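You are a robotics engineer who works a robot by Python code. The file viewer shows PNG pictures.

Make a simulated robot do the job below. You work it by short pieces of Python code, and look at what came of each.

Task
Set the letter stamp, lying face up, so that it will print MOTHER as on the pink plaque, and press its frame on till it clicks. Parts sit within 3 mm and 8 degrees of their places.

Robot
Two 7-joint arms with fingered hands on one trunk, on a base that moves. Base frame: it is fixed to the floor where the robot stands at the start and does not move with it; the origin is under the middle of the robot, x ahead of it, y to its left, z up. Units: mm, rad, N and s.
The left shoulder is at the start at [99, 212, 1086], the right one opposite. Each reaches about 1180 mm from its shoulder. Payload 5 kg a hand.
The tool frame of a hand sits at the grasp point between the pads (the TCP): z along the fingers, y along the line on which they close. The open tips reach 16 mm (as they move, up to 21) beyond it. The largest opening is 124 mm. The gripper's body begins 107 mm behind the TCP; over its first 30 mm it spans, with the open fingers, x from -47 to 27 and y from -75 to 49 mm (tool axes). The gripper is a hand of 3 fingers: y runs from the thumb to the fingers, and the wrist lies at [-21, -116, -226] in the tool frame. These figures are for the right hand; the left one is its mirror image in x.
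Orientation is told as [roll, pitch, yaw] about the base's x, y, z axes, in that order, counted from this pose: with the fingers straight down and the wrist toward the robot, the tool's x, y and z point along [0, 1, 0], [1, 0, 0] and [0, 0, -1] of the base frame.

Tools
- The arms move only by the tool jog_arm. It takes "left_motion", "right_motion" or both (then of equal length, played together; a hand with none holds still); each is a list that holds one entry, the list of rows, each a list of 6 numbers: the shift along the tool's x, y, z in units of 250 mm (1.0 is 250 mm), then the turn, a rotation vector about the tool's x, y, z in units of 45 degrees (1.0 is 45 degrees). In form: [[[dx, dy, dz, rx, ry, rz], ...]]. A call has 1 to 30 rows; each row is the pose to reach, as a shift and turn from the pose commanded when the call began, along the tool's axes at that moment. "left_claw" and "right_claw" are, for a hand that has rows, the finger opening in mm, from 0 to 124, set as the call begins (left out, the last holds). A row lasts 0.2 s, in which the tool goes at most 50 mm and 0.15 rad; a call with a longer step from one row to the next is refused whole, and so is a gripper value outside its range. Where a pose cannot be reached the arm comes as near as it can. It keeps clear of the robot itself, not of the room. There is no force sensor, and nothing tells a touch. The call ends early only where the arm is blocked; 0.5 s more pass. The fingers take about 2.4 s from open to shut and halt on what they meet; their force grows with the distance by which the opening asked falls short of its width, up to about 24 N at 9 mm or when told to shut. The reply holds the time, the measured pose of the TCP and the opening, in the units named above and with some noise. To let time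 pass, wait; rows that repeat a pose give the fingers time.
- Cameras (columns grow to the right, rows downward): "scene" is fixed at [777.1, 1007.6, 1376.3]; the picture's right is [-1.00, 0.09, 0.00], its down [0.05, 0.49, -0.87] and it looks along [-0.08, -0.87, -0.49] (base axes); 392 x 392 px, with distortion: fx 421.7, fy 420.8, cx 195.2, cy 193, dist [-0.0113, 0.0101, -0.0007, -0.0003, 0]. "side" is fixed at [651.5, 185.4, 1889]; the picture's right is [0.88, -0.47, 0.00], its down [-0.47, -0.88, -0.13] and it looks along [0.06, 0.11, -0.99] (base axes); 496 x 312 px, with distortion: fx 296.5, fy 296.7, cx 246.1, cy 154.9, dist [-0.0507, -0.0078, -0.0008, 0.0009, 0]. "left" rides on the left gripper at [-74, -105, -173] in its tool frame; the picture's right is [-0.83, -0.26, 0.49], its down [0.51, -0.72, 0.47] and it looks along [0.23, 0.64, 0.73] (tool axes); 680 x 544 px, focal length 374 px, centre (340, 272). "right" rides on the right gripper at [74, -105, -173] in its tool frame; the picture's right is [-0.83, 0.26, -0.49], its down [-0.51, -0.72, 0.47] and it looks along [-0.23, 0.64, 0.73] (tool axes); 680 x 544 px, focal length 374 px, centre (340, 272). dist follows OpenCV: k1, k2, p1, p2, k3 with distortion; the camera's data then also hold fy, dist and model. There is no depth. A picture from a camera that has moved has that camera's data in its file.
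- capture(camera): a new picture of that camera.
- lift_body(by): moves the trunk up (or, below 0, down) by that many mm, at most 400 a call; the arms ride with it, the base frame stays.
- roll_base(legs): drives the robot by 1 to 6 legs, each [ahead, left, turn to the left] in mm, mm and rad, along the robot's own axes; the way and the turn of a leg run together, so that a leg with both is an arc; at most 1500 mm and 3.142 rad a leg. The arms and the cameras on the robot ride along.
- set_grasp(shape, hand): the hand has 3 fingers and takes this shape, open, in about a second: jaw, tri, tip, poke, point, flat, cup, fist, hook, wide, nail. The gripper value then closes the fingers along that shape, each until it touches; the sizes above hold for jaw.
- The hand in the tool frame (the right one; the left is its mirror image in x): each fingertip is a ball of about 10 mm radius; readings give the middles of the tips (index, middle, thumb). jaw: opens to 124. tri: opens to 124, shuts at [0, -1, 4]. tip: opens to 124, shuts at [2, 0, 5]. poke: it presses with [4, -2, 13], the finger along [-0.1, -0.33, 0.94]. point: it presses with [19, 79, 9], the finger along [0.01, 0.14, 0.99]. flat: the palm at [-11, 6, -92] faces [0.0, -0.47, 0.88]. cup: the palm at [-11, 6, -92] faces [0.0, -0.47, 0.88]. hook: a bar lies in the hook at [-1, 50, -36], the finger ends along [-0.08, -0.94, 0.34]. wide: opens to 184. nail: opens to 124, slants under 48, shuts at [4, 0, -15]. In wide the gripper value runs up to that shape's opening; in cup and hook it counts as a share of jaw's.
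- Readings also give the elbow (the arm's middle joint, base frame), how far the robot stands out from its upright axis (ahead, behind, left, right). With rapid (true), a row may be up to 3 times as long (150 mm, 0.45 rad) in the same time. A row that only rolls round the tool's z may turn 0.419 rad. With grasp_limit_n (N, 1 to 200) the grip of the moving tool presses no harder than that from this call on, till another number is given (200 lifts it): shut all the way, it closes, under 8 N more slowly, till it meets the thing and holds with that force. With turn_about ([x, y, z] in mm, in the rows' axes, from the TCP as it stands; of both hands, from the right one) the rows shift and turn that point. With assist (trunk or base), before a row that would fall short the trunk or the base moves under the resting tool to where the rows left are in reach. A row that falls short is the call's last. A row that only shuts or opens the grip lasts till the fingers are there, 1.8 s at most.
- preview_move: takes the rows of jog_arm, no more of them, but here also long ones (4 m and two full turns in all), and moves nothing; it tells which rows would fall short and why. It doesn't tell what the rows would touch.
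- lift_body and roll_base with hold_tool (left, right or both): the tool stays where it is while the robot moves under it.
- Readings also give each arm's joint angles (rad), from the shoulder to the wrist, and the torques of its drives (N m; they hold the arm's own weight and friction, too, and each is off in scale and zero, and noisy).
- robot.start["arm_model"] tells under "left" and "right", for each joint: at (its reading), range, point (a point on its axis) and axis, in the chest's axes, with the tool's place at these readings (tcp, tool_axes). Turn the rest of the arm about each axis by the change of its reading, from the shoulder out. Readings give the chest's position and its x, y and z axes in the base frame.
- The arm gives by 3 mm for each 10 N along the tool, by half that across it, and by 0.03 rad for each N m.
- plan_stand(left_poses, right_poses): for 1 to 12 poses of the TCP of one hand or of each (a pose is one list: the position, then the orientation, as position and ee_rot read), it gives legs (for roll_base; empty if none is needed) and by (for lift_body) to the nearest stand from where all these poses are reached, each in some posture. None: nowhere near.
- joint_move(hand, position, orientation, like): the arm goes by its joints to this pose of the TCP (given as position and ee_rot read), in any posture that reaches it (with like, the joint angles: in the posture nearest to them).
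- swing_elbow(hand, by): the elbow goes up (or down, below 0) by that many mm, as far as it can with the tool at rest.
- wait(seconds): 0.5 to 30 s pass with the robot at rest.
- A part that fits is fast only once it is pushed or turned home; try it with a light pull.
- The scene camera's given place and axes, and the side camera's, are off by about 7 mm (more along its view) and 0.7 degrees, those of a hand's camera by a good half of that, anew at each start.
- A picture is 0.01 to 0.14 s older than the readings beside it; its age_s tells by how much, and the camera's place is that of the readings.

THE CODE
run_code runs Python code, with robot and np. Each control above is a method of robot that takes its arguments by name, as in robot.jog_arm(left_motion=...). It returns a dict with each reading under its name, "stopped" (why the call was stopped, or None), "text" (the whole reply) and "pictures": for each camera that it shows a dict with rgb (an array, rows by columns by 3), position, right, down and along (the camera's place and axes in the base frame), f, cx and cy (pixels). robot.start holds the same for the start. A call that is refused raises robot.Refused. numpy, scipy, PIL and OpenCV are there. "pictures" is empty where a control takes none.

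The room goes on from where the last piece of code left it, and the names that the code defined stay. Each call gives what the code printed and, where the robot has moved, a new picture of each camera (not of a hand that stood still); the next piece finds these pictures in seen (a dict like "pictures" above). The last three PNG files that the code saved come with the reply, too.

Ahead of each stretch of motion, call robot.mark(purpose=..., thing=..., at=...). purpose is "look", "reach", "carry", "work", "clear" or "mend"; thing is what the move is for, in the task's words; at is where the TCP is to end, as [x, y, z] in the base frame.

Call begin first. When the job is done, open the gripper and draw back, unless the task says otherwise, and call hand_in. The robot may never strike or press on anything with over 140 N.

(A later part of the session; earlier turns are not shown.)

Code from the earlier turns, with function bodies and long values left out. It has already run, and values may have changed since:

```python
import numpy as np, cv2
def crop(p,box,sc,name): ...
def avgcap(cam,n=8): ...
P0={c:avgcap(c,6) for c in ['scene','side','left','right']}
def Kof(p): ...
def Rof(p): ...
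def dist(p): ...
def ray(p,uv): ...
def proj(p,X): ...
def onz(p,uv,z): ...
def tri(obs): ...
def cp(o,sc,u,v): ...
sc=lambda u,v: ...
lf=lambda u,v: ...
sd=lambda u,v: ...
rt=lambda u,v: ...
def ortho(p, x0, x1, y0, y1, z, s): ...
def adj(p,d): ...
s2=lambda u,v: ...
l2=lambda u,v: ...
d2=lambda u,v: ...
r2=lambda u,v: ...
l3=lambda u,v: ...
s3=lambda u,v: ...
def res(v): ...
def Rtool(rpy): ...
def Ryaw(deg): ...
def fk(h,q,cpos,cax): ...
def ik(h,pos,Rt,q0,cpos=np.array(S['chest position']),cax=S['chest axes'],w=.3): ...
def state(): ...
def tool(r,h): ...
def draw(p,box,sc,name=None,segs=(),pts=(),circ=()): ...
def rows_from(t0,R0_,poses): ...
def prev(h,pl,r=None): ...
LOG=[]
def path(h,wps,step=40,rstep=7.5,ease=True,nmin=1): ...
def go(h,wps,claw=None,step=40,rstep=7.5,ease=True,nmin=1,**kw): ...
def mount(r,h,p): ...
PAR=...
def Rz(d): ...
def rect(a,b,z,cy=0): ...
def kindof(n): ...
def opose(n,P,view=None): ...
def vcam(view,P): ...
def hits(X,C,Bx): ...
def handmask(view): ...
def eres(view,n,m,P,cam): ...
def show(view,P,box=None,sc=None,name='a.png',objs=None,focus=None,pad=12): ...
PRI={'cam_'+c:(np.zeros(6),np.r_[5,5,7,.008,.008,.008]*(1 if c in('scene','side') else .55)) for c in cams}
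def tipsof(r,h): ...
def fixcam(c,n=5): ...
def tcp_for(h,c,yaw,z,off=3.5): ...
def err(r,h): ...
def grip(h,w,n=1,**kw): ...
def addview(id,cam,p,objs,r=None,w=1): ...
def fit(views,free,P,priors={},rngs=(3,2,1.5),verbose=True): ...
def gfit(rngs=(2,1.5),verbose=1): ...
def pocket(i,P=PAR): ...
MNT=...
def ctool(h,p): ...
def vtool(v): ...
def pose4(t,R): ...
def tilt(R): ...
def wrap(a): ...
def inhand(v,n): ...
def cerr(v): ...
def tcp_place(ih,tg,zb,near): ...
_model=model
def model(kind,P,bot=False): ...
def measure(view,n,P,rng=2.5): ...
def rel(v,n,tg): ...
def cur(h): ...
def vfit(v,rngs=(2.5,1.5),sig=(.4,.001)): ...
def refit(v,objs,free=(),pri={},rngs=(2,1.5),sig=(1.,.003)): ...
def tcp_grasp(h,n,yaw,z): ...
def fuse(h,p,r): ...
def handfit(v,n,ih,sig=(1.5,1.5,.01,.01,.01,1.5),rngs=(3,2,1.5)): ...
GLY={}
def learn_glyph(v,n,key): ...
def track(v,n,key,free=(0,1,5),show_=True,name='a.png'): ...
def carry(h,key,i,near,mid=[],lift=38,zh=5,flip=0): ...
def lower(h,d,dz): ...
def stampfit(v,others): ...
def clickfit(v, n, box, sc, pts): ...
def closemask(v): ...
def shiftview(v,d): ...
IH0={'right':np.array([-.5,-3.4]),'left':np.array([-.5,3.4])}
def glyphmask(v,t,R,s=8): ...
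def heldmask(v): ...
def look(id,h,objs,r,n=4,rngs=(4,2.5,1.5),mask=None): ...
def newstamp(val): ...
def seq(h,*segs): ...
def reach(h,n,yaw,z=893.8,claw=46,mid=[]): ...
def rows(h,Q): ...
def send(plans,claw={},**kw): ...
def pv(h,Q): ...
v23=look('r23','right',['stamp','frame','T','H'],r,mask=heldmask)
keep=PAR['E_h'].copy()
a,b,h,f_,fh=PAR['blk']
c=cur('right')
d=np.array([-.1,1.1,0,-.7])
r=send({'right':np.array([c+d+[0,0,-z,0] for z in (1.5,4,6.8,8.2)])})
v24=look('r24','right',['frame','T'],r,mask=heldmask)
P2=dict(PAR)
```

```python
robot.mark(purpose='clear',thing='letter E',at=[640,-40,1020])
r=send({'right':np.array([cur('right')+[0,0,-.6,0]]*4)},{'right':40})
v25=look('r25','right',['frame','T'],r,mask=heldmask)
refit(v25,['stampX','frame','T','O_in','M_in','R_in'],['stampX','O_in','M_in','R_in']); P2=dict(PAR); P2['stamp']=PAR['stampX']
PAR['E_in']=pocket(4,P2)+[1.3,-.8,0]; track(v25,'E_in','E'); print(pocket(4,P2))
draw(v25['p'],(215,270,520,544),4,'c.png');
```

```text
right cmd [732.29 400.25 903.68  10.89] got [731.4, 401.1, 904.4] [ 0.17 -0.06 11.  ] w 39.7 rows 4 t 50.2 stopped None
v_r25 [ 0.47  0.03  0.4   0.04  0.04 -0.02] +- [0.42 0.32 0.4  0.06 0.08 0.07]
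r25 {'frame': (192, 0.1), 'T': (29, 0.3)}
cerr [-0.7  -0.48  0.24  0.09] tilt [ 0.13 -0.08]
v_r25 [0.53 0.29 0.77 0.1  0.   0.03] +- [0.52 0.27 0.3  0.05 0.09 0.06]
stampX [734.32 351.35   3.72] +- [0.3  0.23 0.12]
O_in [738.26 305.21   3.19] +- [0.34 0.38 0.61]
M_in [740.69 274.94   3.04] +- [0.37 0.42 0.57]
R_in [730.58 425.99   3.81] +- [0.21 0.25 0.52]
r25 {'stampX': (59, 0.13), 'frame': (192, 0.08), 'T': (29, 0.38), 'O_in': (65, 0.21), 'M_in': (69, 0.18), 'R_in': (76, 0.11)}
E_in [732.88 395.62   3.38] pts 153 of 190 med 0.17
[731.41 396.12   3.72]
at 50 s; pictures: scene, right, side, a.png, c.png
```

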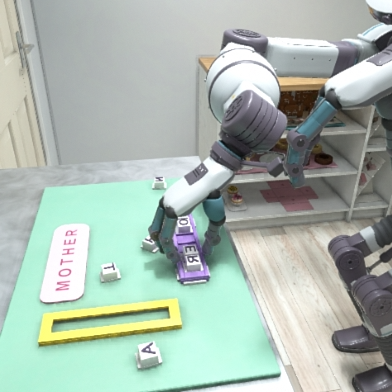

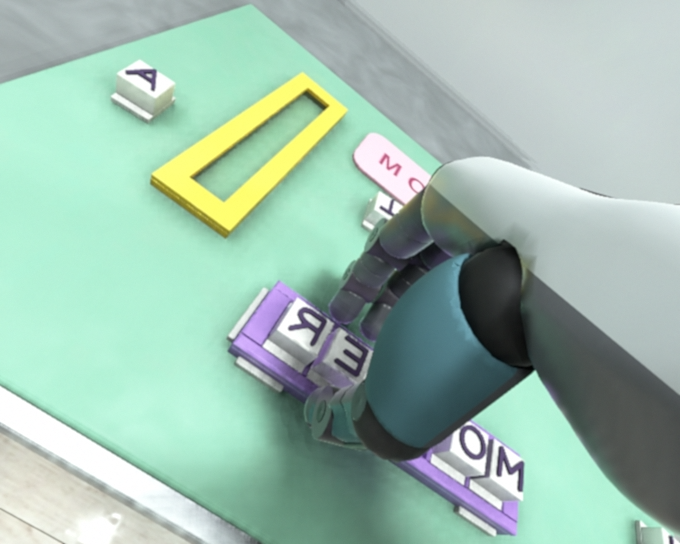

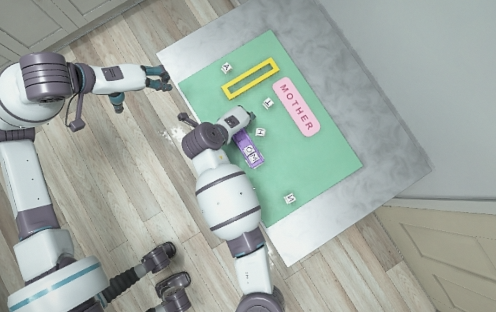

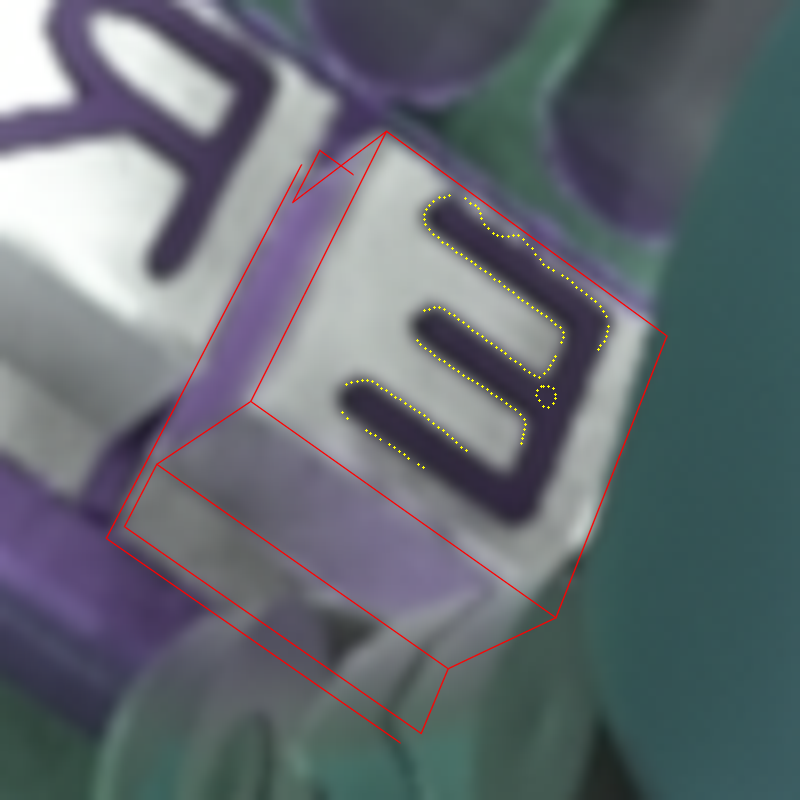

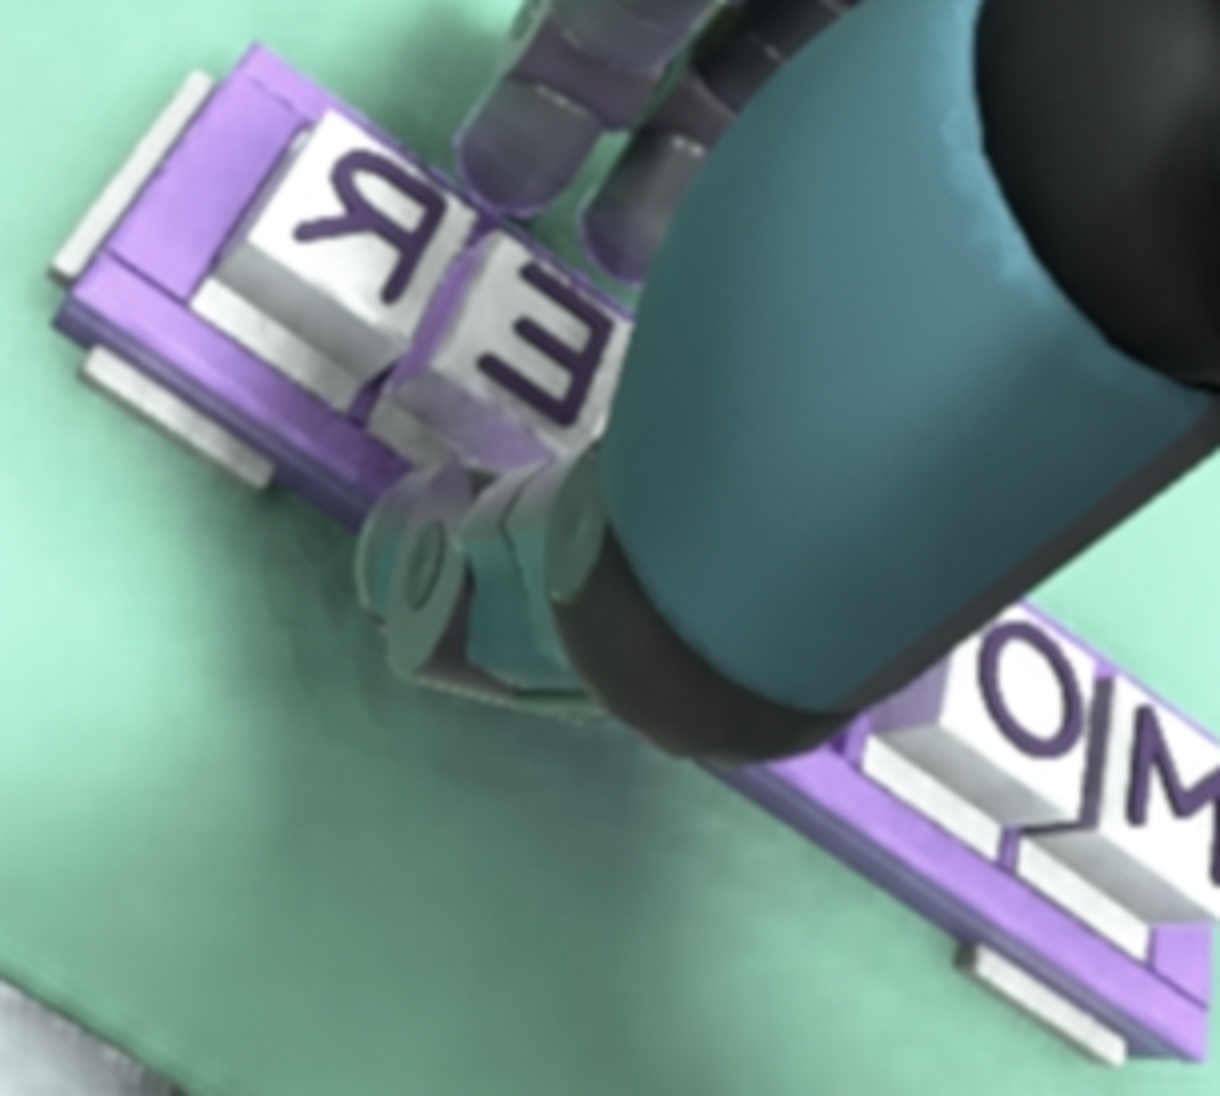

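```python
newstamp(PAR['stampX'])
def camat(h,q):
    R=Ryaw(q[3]); m,Rm=MNT[h]; p=dict(P0[h]); p['position']=np.array(q[:3])+R@m; p['right'],p['down'],p['along']=Rm@R.T; return p
t,R=opose('stamp',PAR); C=np.array([e[0] for e in rect(57,210,14)])@R.T+t
for q in [(790,130,960,45),(760,130,950,40),(740,140,950,50),(700,130,950,45),(760,150,945,55)]:
    p=camat('right',q); print(q,p['position'],proj(p,C).round().tolist())
for q in [(780,400,985,-25),(770,430,980,-15),(790,400,960,-30)]:
    p=camat('left',q); print(q,p['position'],proj(p,np.vstack([C,[803,344,893]])).round().tolist())
```

```text
(790, 130, 960, 45) [ 663.57  107.8  1133.2 ] [[130.0, 48.0], [52.0, 35.0], [134.0, 256.0], [215.0, 242.0]]
(760, 130, 950, 40) [ 632.12  118.9  1123.2 ] [[133.0, 39.0], [56.0, 30.0], [170.0, 250.0], [243.0, 232.0]]
(740, 140, 950, 50) [ 615.99  106.86 1123.2 ] [[220.0, 64.0], [159.0, 51.0], [227.0, 248.0], [293.0, 242.0]]
(700, 130, 950, 45) [ 573.57  107.8  1123.2 ] [[228.0, 58.0], [171.0, 48.0], [261.0, 235.0], [317.0, 226.0]]
(760, 150, 945, 55) [ 639.35  106.18 1118.2 ] [[231.0, 69.0], [169.0, 53.0], [215.0, 253.0], [287.0, 251.0]]
(780, 400, 985, -25) [ 656.44  376.85 1155.5 ] [[370.0, 481.0], [436.0, 555.0], [622.0, 272.0], [536.0, 242.0], [421.0, 315.0]]
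(770, 430, 980, -15) [ 652.34  385.75 1150.5 ] [[378.0, 431.0], [433.0, 507.0], [679.0, 262.0], [587.0, 221.0], [452.0, 282.0]]
(790, 400, 960, -30) [ 664.89  387.71 1130.5 ] [[371.0, 494.0], [452.0, 573.0], [624.0, 242.0], [529.0, 221.0], [414.0, 307.0]]
at 50 s; pictures: none, as the robot has not moved
```

```python
c=cur('right')
QR=path('right',[c+[0,0,24,0],c+[4,-25,46,2],(760,130,955,40)],step=42)
QL=path('left',[(670,500,1070,-10),(785,395,975,-28)],step=40)
n0=4; QL=np.vstack([[cur('left')]*n0,QL]); n=max(len(QL),len(QR))
pad=lambda Q,n:np.vstack([Q]+[Q[-1:]]*(n-len(Q)))
QR,QL=pad(QR,n),pad(QL,n); print(np.c_[QR,QL].round())
robot.mark(purpose='reach',thing='letter H',at=[806,340,894])
r=send({'right':QR,'left':QL},{'left':44})
ins=['O_in','M_in','R_in','E_in']
v26=look('r26','right',['stamp','H','T','frame'],r)
v27=look('l27','left',['stamp','H','N'],r,rngs=(6,4,2.5,1.5))
show(v27,PAR,(300,150,680,544),3,'a.png',objs=['stamp','H']+ins); show(v26,PAR,(0,0,330,300),4,'b.png',objs=['stamp','H']+ins);
```

```text
[[ 732.  400.  925.   11.  536.  542. 1130.    0.]
 [ 736.  375.  950.   13.  536.  542. 1130.    0.]
 [ 741.  338.  952.   16.  536.  542. 1130.    0.]
 [ 746.  300.  953.   20.  536.  542. 1130.    0.]
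 [ 749.  262.  954.   24.  556.  538. 1123.   -1.]
 [ 753.  223.  955.   29.  590.  531. 1110.   -3.]
 [ 756.  185.  955.   33.  623.  520. 1095.   -6.]
 [ 759.  147.  955.   38.  654.  508. 1079.   -8.]
 [ 760.  130.  955.   40.  683.  493. 1062.  -11.]
 [ 760.  130.  955.   40.  711.  475. 1043.  -15.]
 [ 760.  130.  955.   40.  735.  454. 1024.  -18.]
 [ 760.  130.  955.   40.  757.  431. 1004.  -22.]
 [ 760.  130.  955.   40.  777.  407.  984.  -26.]
 [ 760.  130.  955.   40.  785.  395.  975.  -28.]]
right cmd [760. 130. 955.  40.] got [760.4, 132.0, 956.7] [ 0.11  0.11 39.88] w 39.7 rows 14 t 53.5 stopped None
left cmd [785. 395. 975. -28.] got [784.8, 395.2, 975.1] [  0.29   0.46 -28.02] w 44.1 rows 14 t 53.5 stopped None
v_r26 [ 0.08 -0.19 -0.37 -0.    0.06 -0.  ] +- [0.42 0.29 0.46 0.05 0.07 0.06]
r26 {'stamp': (151, 0.16), 'H': (56, 0.41), 'T': (42, 0.21), 'frame': (70, 0.13)}
cerr [ 0.62  1.29  2.56 -0.22] tilt [0.07 0.1 ]
v_l27 [ 0.03 -0.28 -1.   -0.04 -0.04  0.02] +- [0.37 0.37 0.25 0.07 0.08 0.04]
l27 {'stamp': (192, 0.18), 'H': (68, 0.23), 'N': (61, 0.22)}
cerr [-0.63  0.02  1.22  0.04] tilt [0.25 0.38]
at 53 s; pictures: scene, right, left, side, a.png, b.png
```

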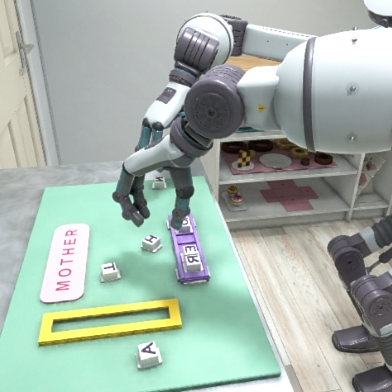

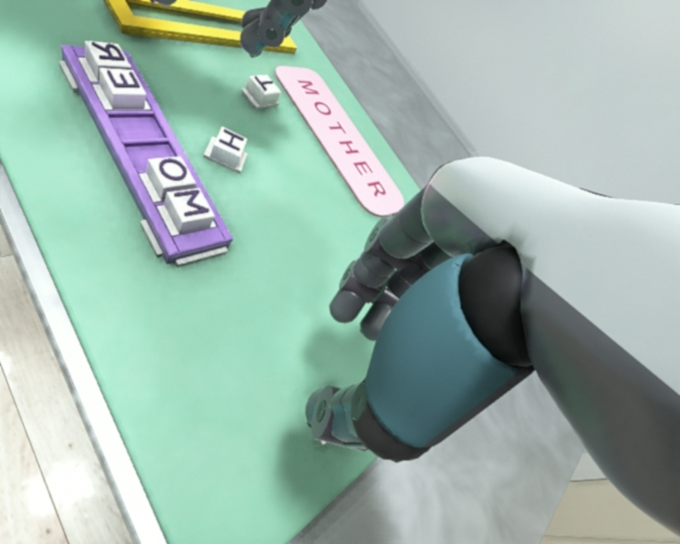

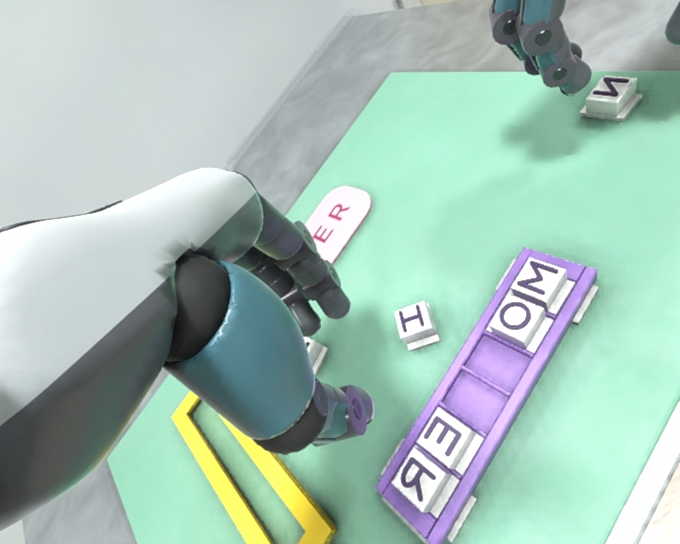

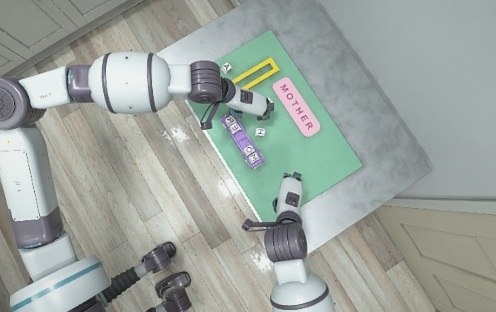

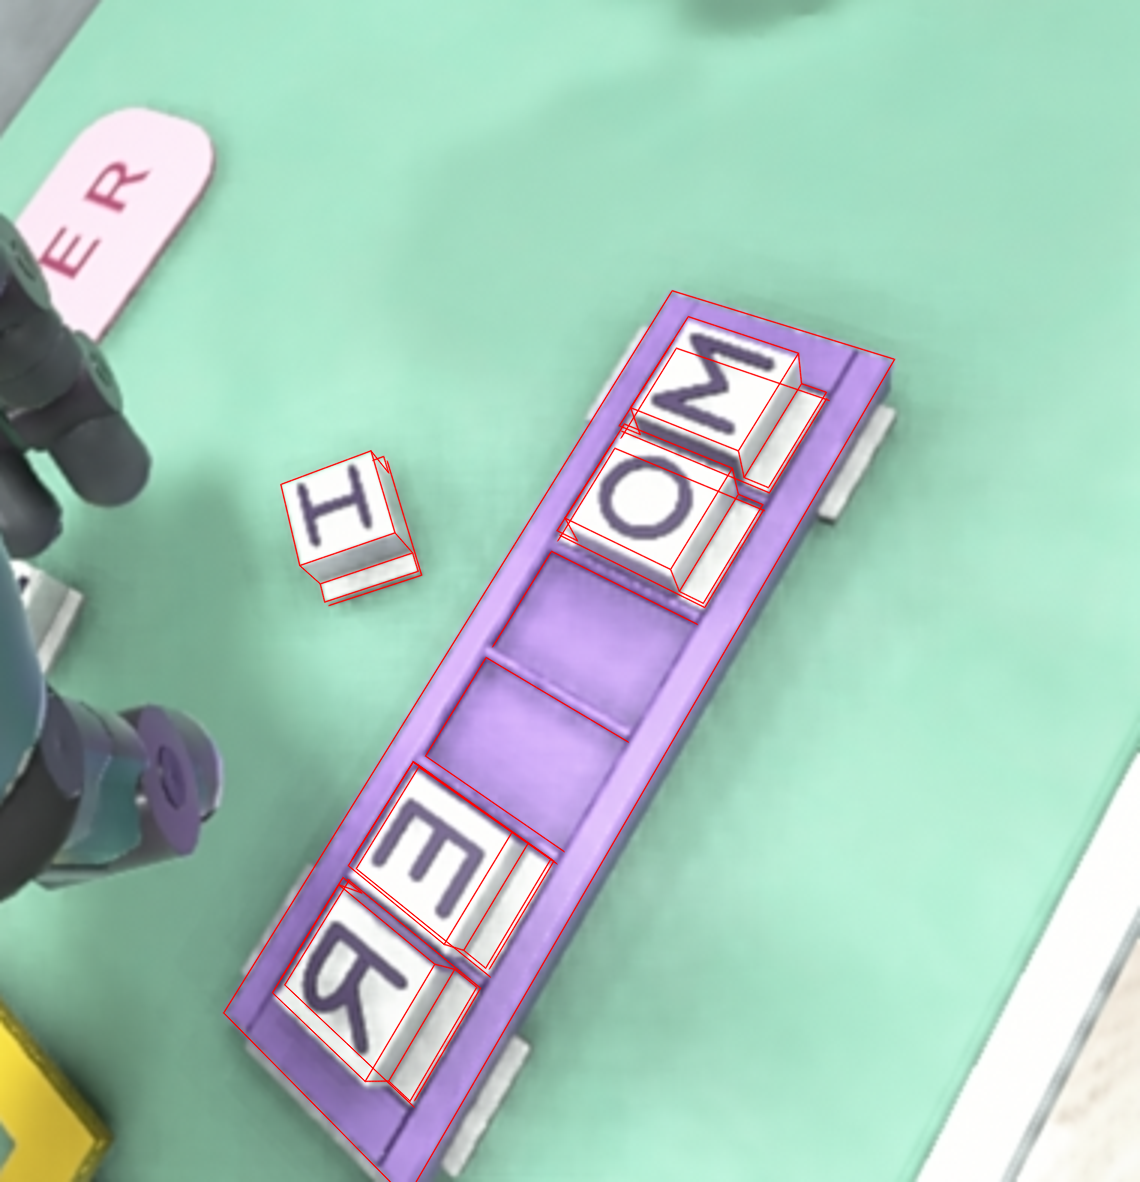

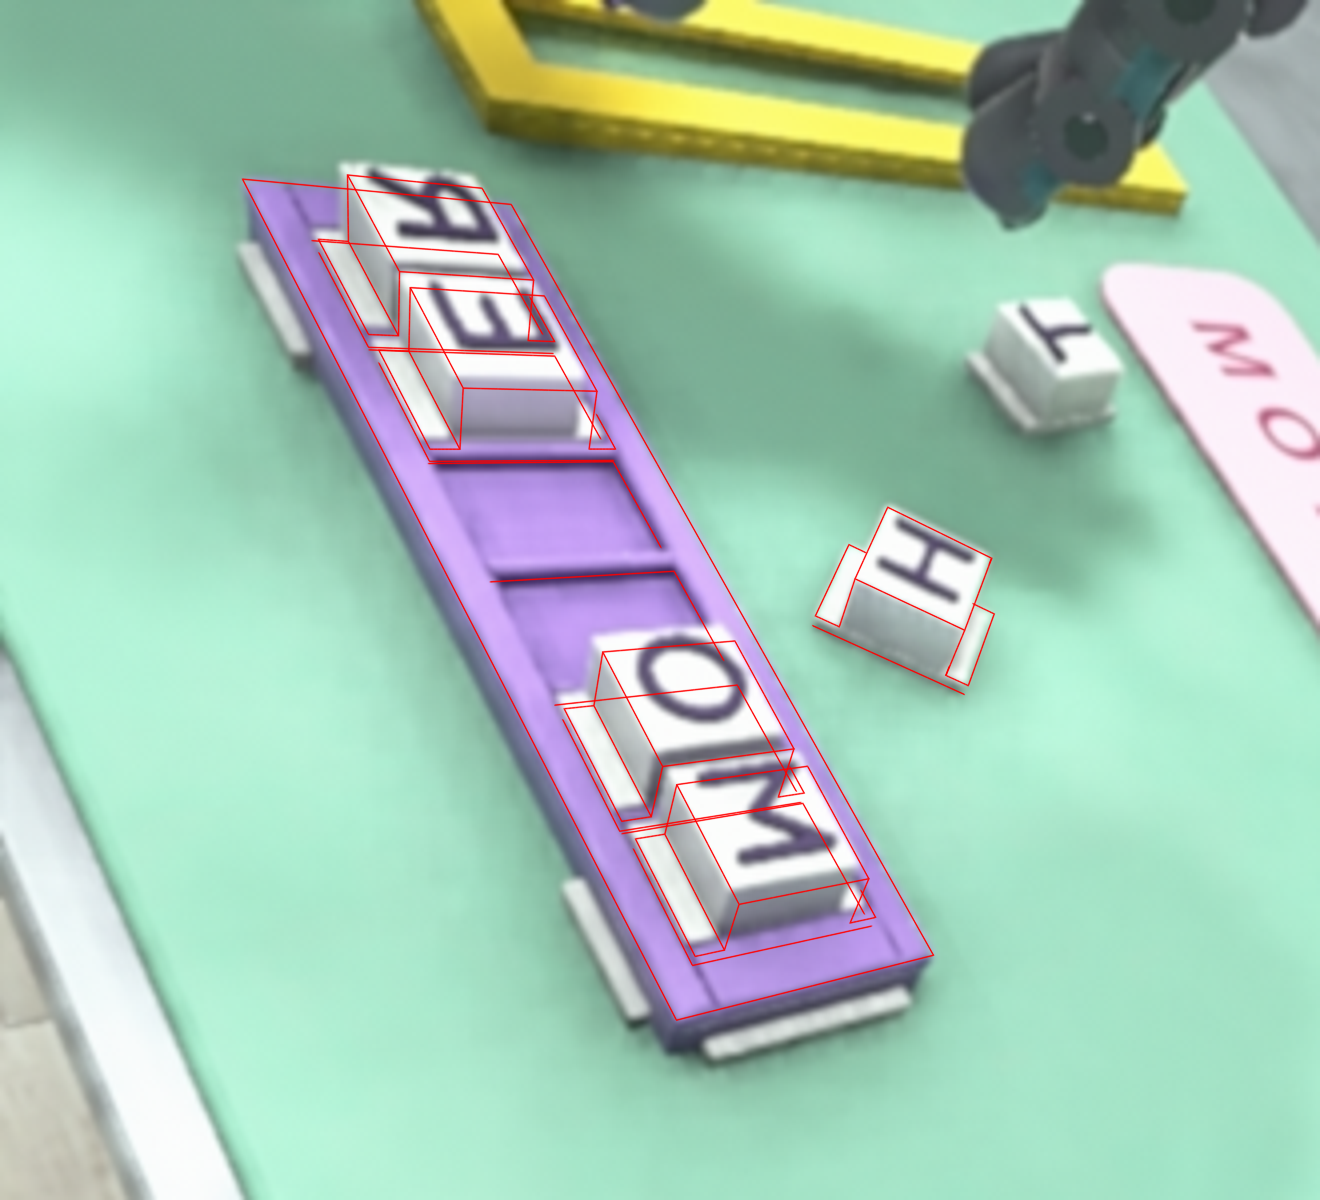

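```python
PAR['stp']=np.r_[PAR['stp'],9.8]; PRI['stp']=(np.r_[PRI['stp'][0],9.8],np.r_[PRI['stp'][1],2.])
_m0=_model
def _model(kind,P):
    if kind=='stp': P=dict(P); P['stp']=P['stp'][:7]
    return _m0(kind,P)
_opose=opose
def opose(n,P,view=None):
    if n.endswith('_in') and len(P[n])==3: v=P[n]; return np.array([v[0],v[1],P['zm'][0]+P['stp'][7]]),Rz(v[2])
    return _opose(n,P,view)
for k,i in (('O_in',1),('M_in',0),('R_in',5),('E_in',4)): PAR[k]=pocket(i)
v26['objs']=['stamp','H','T']+ins; v27['objs']=['stamp','H','N']+ins
v24['objs']=['stamp','frame','T','O_in','M_in','R_in']; v25['objs']=['stamp','frame','T','O_in','M_in','R_in']; v23['objs']=['frame','T']
gfit((2,1.5),verbose=1)
for k,i in (('M_in',0),('O_in',1),('E_in',4),('R_in',5)): print(k,PAR[k]-pocket(i))
print(PAR['v_l27'],PAR['v_l0'])
v27['tool']=vtool(v27)
draw(vcam(v27,PAR),(270,260,400,470),4,'a.png',circ=[(x,9) for x in tipsof(r,'left')])
draw(vcam(v26,PAR),(130,0,350,80),6,'b.png',circ=[(x,9) for x in tipsof(r,'left')])
draw(vcam(v27,PAR),(480,0,680,130),6,'c.png',circ=[(x,9) for x in tipsof(r,'right')]);
```

```text
zm [874.61] +- [0.67]
blk [24.31 26.18 17.77 34.69  3.02] +- [0.06 0.06 0.3  0.09 0.29]
stp [ 49.83 203.4   12.61  34.92  29.94   2.94   4.51  10.3 ] +- [0.1  0.27 0.34 0.16 0.04 0.09 0.21 0.19]
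frm [ 57.09 210.52   7.53  26.09 177.92] +- [0.13 0.47 0.4  0.08 0.42]
E [836.39  81.78 -91.28] +- [0.43 0.43 0.55]
E_in [731.21 396.94   3.8 ] +- [0.35 0.36 0.4 ]
H [802.76 344.7  -37.91] +- [0.34 0.33 0.21]
M [888.45 137.67 -16.01] +- [0.43 0.41 0.48]
M_in [739.53 277.07   3.17] +- [0.31 0.32 0.3 ]
N [781.95  99.51  -1.73] +- [0.37 0.39 0.3 ]
O [688.66 129.43   3.29] +- [0.33 0.34 0.39]
O2 [686.72 129.2    2.38] +- [0.64 0.46 1.39]
O_in [737.12 307.29   3.69] +- [0.31 0.32 0.3 ]
R [ 965.86   96.3  -137.42] +- [0.55 0.51 0.64]
R_in [729.28 426.56   3.8 ] +- [0.36 0.36 0.27]
T [876.3  423.62  13.33] +- [0.45 0.41 0.24]
frame [864.57 533.44  93.84] +- [0.58 0.51 0.08]
stamp [734.48 351.71   3.8 ] +- [0.32 0.32 0.09]
stamp_0 [735.06 351.66   3.78] +- [0.32 0.31 0.08]
stamp_1 [734.44 352.17   3.78] +- [0.31 0.3  0.08]
stamp_2 [734.52 351.19   3.76] +- [0.42 0.39 0.21]
cam_scene [-1.64  4.66 -2.49 -0.23  0.06  0.06] +- [2.93 2.6  2.55 0.17 0.19 0.19]
cam_side [ 2.62 -0.49  0.78  0.07  0.4   0.13] +- [4.26 4.23 4.17 0.23 0.24 0.26]
cam_left [-0.11 -2.44 -8.67 -0.17  0.01 -0.03] +- [0.9  0.82 0.9  0.11 0.11 0.1 ]
cam_right [ 1.4  -0.76  3.94  0.1  -0.4  -0.09] +- [0.46 0.48 0.61 0.06 0.05 0.06]
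r25 {'stamp': (58, 0.16), 'frame': (192, 0.07), 'T': (29, 0.38), 'O_in': (68, 0.17), 'M_in': (74, 0.15), 'R_in': (75, 0.14)}
r26 {'stamp': (129, 0.13), 'H': (55, 0.32), 'T': (42, 0.19), 'O_in': (66, 0.19), 'M_in': (75, 0.19), 'R_in': (69, 0.13), 'E_in': (77, 0.3)}
l27 {'stamp': (166, 0.13), 'H': (69, 0.1), 'N': (61, 0.2), 'O_in': (87, 0.16), 'M_in': (76, 0.15), 'R_in': (93, 0.14), 'E_in': (97, 0.16)}
M_in [ 0.09  0.06 -0.63]
O_in [-0.34  0.4  -0.11]
E_in [-0.29  0.42 -0.  ]
R_in [-0.23  0.17  0.  ]
[-0.03 -0.13 -0.14 -0.   -0.    0.  ] [ 0.02 -0.03 -0.14  0.    0.   -0.  ]
at 53 s; pictures: a.png, b.png, c.png
```

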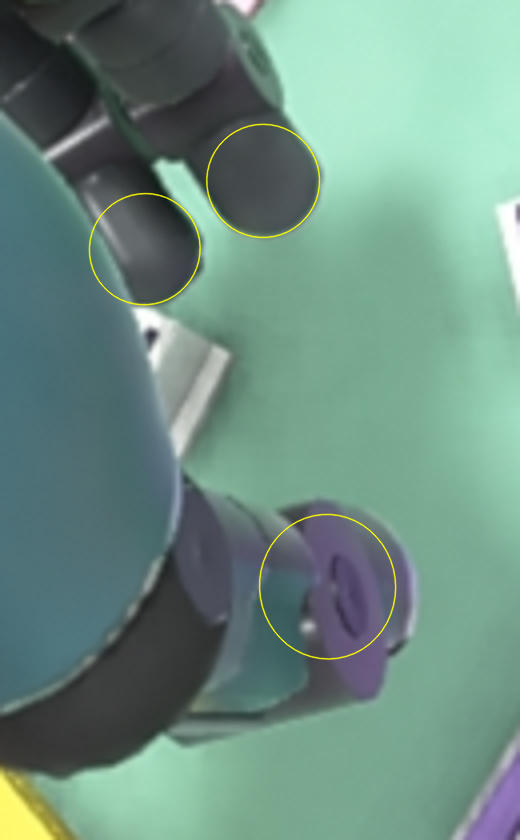

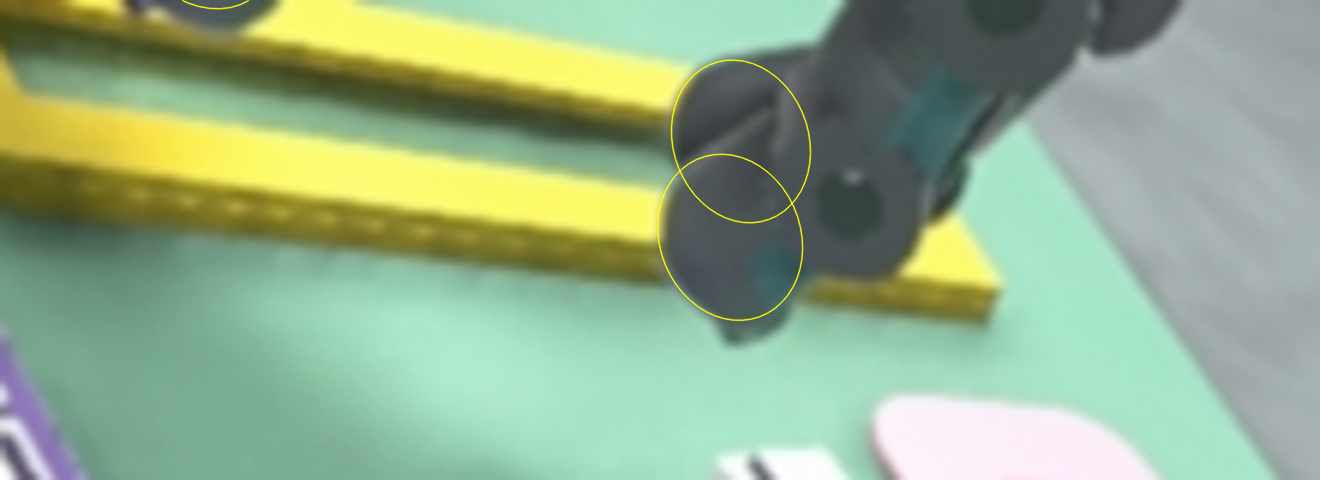

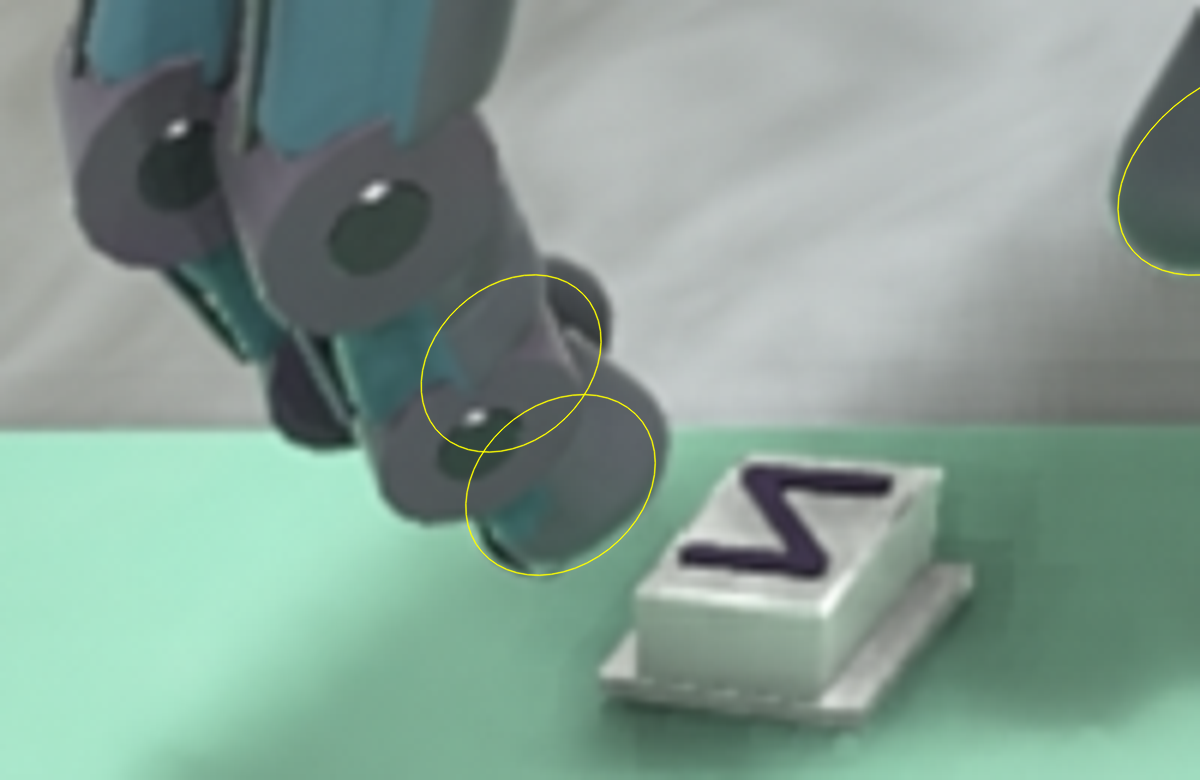

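```python
LM=[0,-4]; IH0['left']=np.array([-.5,2.8])
g=tcp_grasp('left','H',PAR['H'][2],893.8); print(g)
Q=seq('left',([g+[-3,8,45,1],g+[0,0,26,0]],35,True),([g+[0,0,4,0]],12,False),([g],4,False))
r=send({'left':Q})
v28=look('l28','left',['H','stamp','N']+ins,r,mask=closemask)
print(inhand(v28,'H'))
show(v28,PAR,(280,290,400,420),7,'a.png',objs=['H']);
```

```text
[801.43 342.18 893.8  -37.91]
left cmd [801.43 342.18 893.8  -37.91] got [799.8, 343.0, 892.6] [  0.11   0.17 -37.59] w 44.1 rows 8 t 55.4 stopped None
v_l28 [ 0.81 -0.92 -0.88  0.04  0.05 -0.03] +- [0.26 0.22 0.16 0.06 0.08 0.04]
l28 {'H': (46, 0.51), 'stamp': (134, 0.14), 'N': (70, 0.23), 'O_in': (111, 0.17), 'M_in': (100, 0.2), 'E_in': (45, 0.19)}
cerr [-2.55  0.63 -0.01  0.24] tilt [0.08 0.17]
[  1.97   3.84 -19.19  -0.08  -0.17  -0.24]
at 55 s; pictures: scene, left, side, a.png
```

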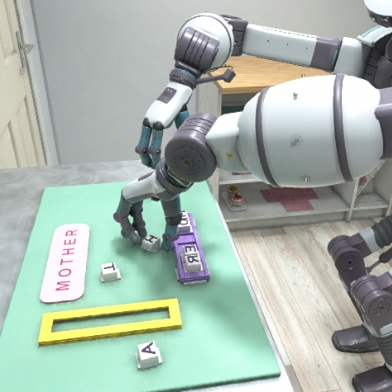

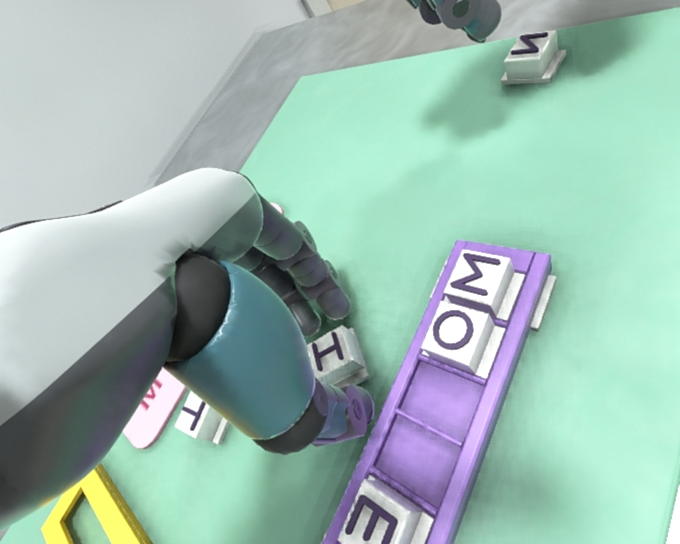

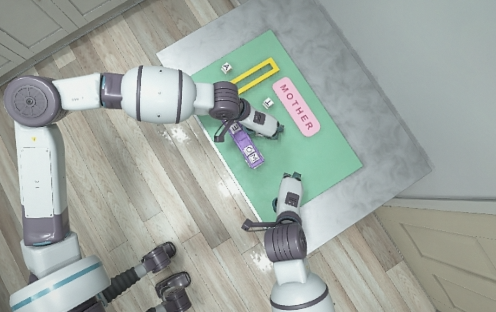

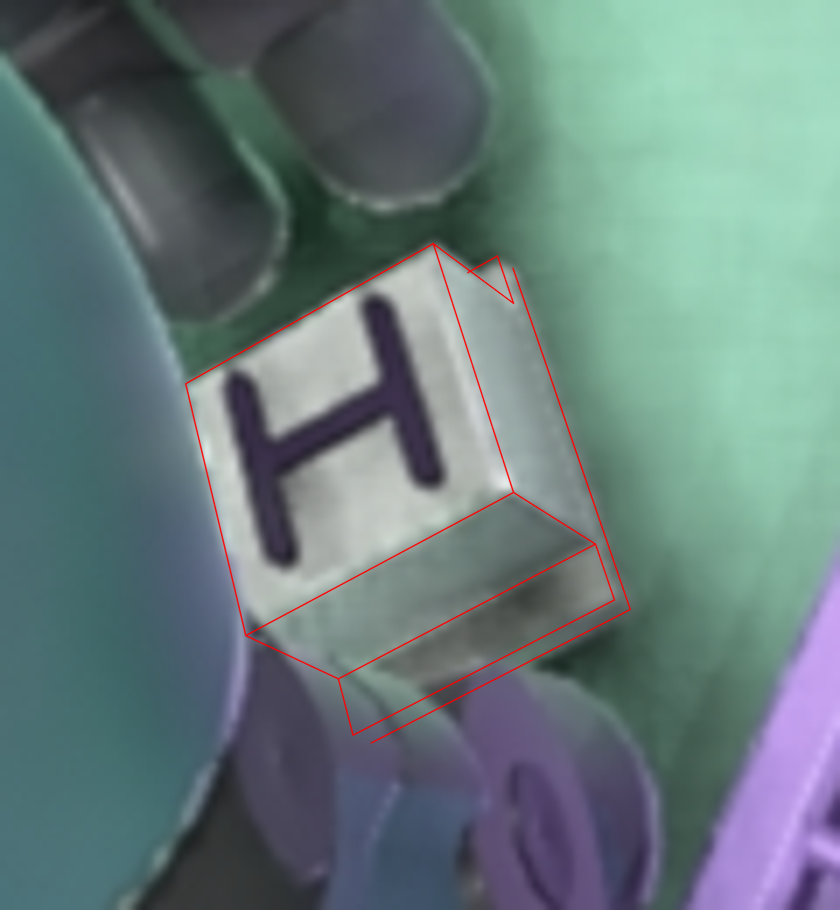

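```python
learn_glyph(v28,'H','H'); G=GLY['H']; print(len(G),(G.min(0)+G.max(0))/2)
c=cur('left'); c[:3]+=Rz(c[3])@[1.3,.7,.5]
r=send({'left':np.array([c]*5)},{'left':0},grasp_limit_n=10); print(r['left_fingertips'])
v29=look('l29','left',['stamp','N']+ins,r,mask=heldmask)
PAR['H_h']=inhand(v29,'H'); print(PAR['H_h']); track(v29,'H_h','H');
```

```text
225 [ 0.79  0.42 18.77]
left cmd [802.88 341.94 894.3  -37.91] got [803.2, 340.8, 893.7] [  0.11   0.17 -37.59] w 20.7 rows 5 t 56.9 stopped None
[[-7.7, 14.9, 4.8], [15.1, 18.3, 4.2], [-0.5, -24.1, 2.6]]
v_l29 [ 0.34 -0.39 -0.96  0.06  0.05 -0.  ] +- [0.27 0.22 0.15 0.06 0.08 0.04]
l29 {'stamp': (158, 0.13), 'N': (71, 0.26), 'O_in': (111, 0.15), 'M_in': (101, 0.19), 'E_in': (57, 0.33)}
cerr [-1.44 -0.91  0.58  0.22] tilt [0.1  0.15]
[ -1.16   3.67 -20.28  -0.1   -0.15  -0.22]
H_h [ -2.6    3.86 -20.28  -0.1   -0.15  -0.96] pts 186 of 225 med 0.16
at 57 s; pictures: scene, left, side, a.png
```

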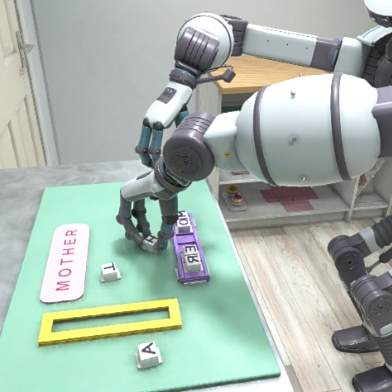

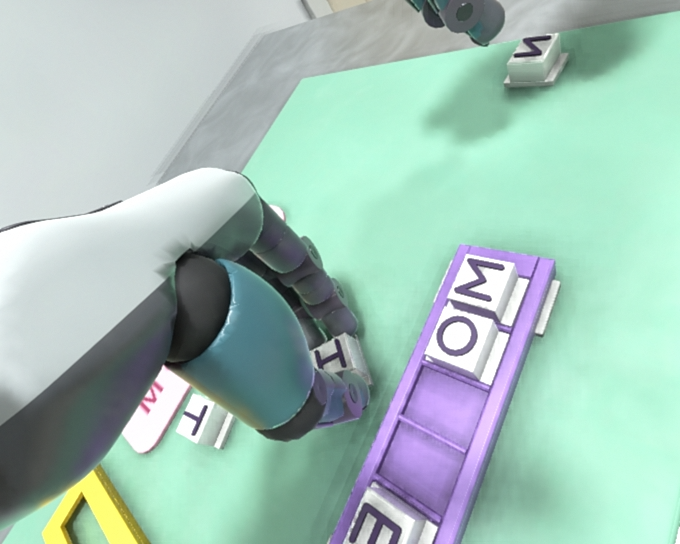

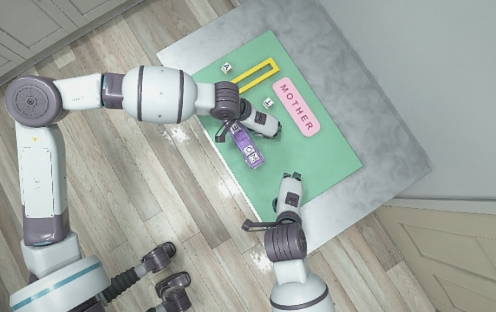

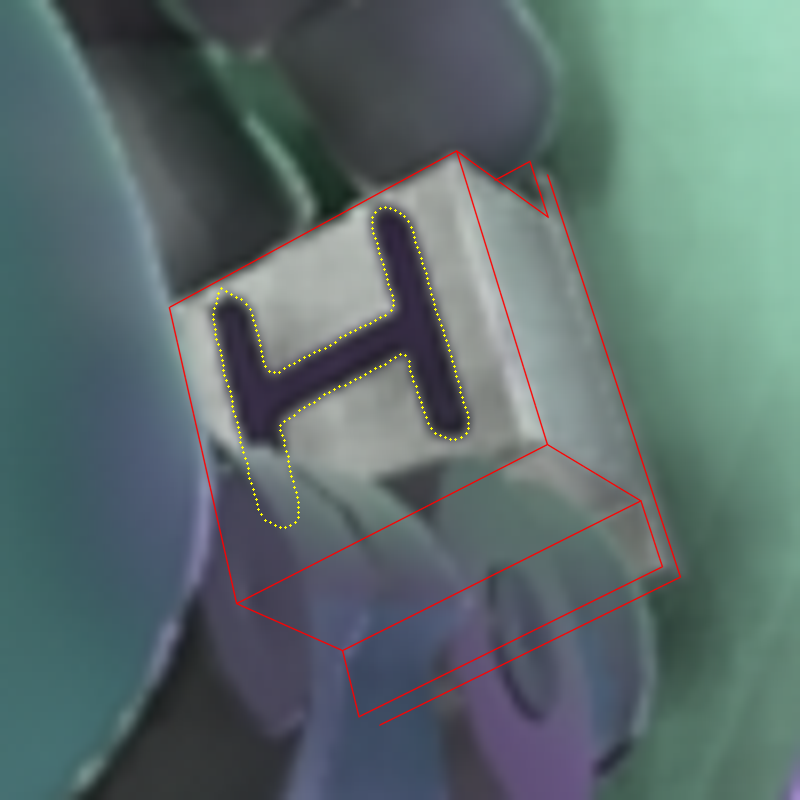

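```python
PAR['H_h'][1]+=.2
r=carry('left','H',3,4,zh=5)
v30=look('l30','left',['stamp','N']+ins,r,mask=heldmask)
track(v30,'H_h','H'); print('rel',rel(v30,'H_h',pocket(3)),r['left_fingertips'])
v31=look('r31','right',['stamp','M_in','O_in','T'],r); v31['tool']=v30['tool']
show(v31,PAR,(60,30,220,190),6,'b.png',objs=['H_h']); draw(v30['p'],(295,300,395,400),8,'c.png');
```

```text
goal [736.41 362.81 912.5    4.76]
left cmd [736.41 362.81 912.5    4.76] got [736.5, 362.7, 911.6] [-0.11  0.4   4.76] w 21.1 rows 10 t 59.2 stopped None
v_l30 [-0.69 -0.29 -1.25 -0.02 -0.07  0.  ] +- [0.36 0.35 0.28 0.09 0.09 0.07]
l30 {'stamp': (78, 0.12), 'O_in': (92, 0.18), 'M_in': (96, 0.13)}
cerr [-1.03  0.18  0.76  0.06] tilt [-0.08  0.29]
H_h [ -1.     4.19 -20.28  -0.1   -0.15  -2.43] pts 192 of 225 med 0.18
rel [ 0.47  0.38  5.76 -0.19  0.14 -1.4 ] [[-7.7, 14.9, 4.8], [14.9, 17.4, 4.3], [0.0, -23.6, 2.9]]
v_r31 [ 0.   -0.4  -0.43  0.04 -0.    0.04] +- [0.44 0.35 0.47 0.07 0.08 0.07]
r31 {'stamp': (64, 0.18), 'M_in': (76, 0.19), 'O_in': (51, 0.14), 'T': (45, 0.24)}
cerr [ 0.49  1.66  2.49 -0.2 ] tilt [0.16 0.08]
at 59 s; pictures: scene, left, side, a.png, b.png, c.png
```

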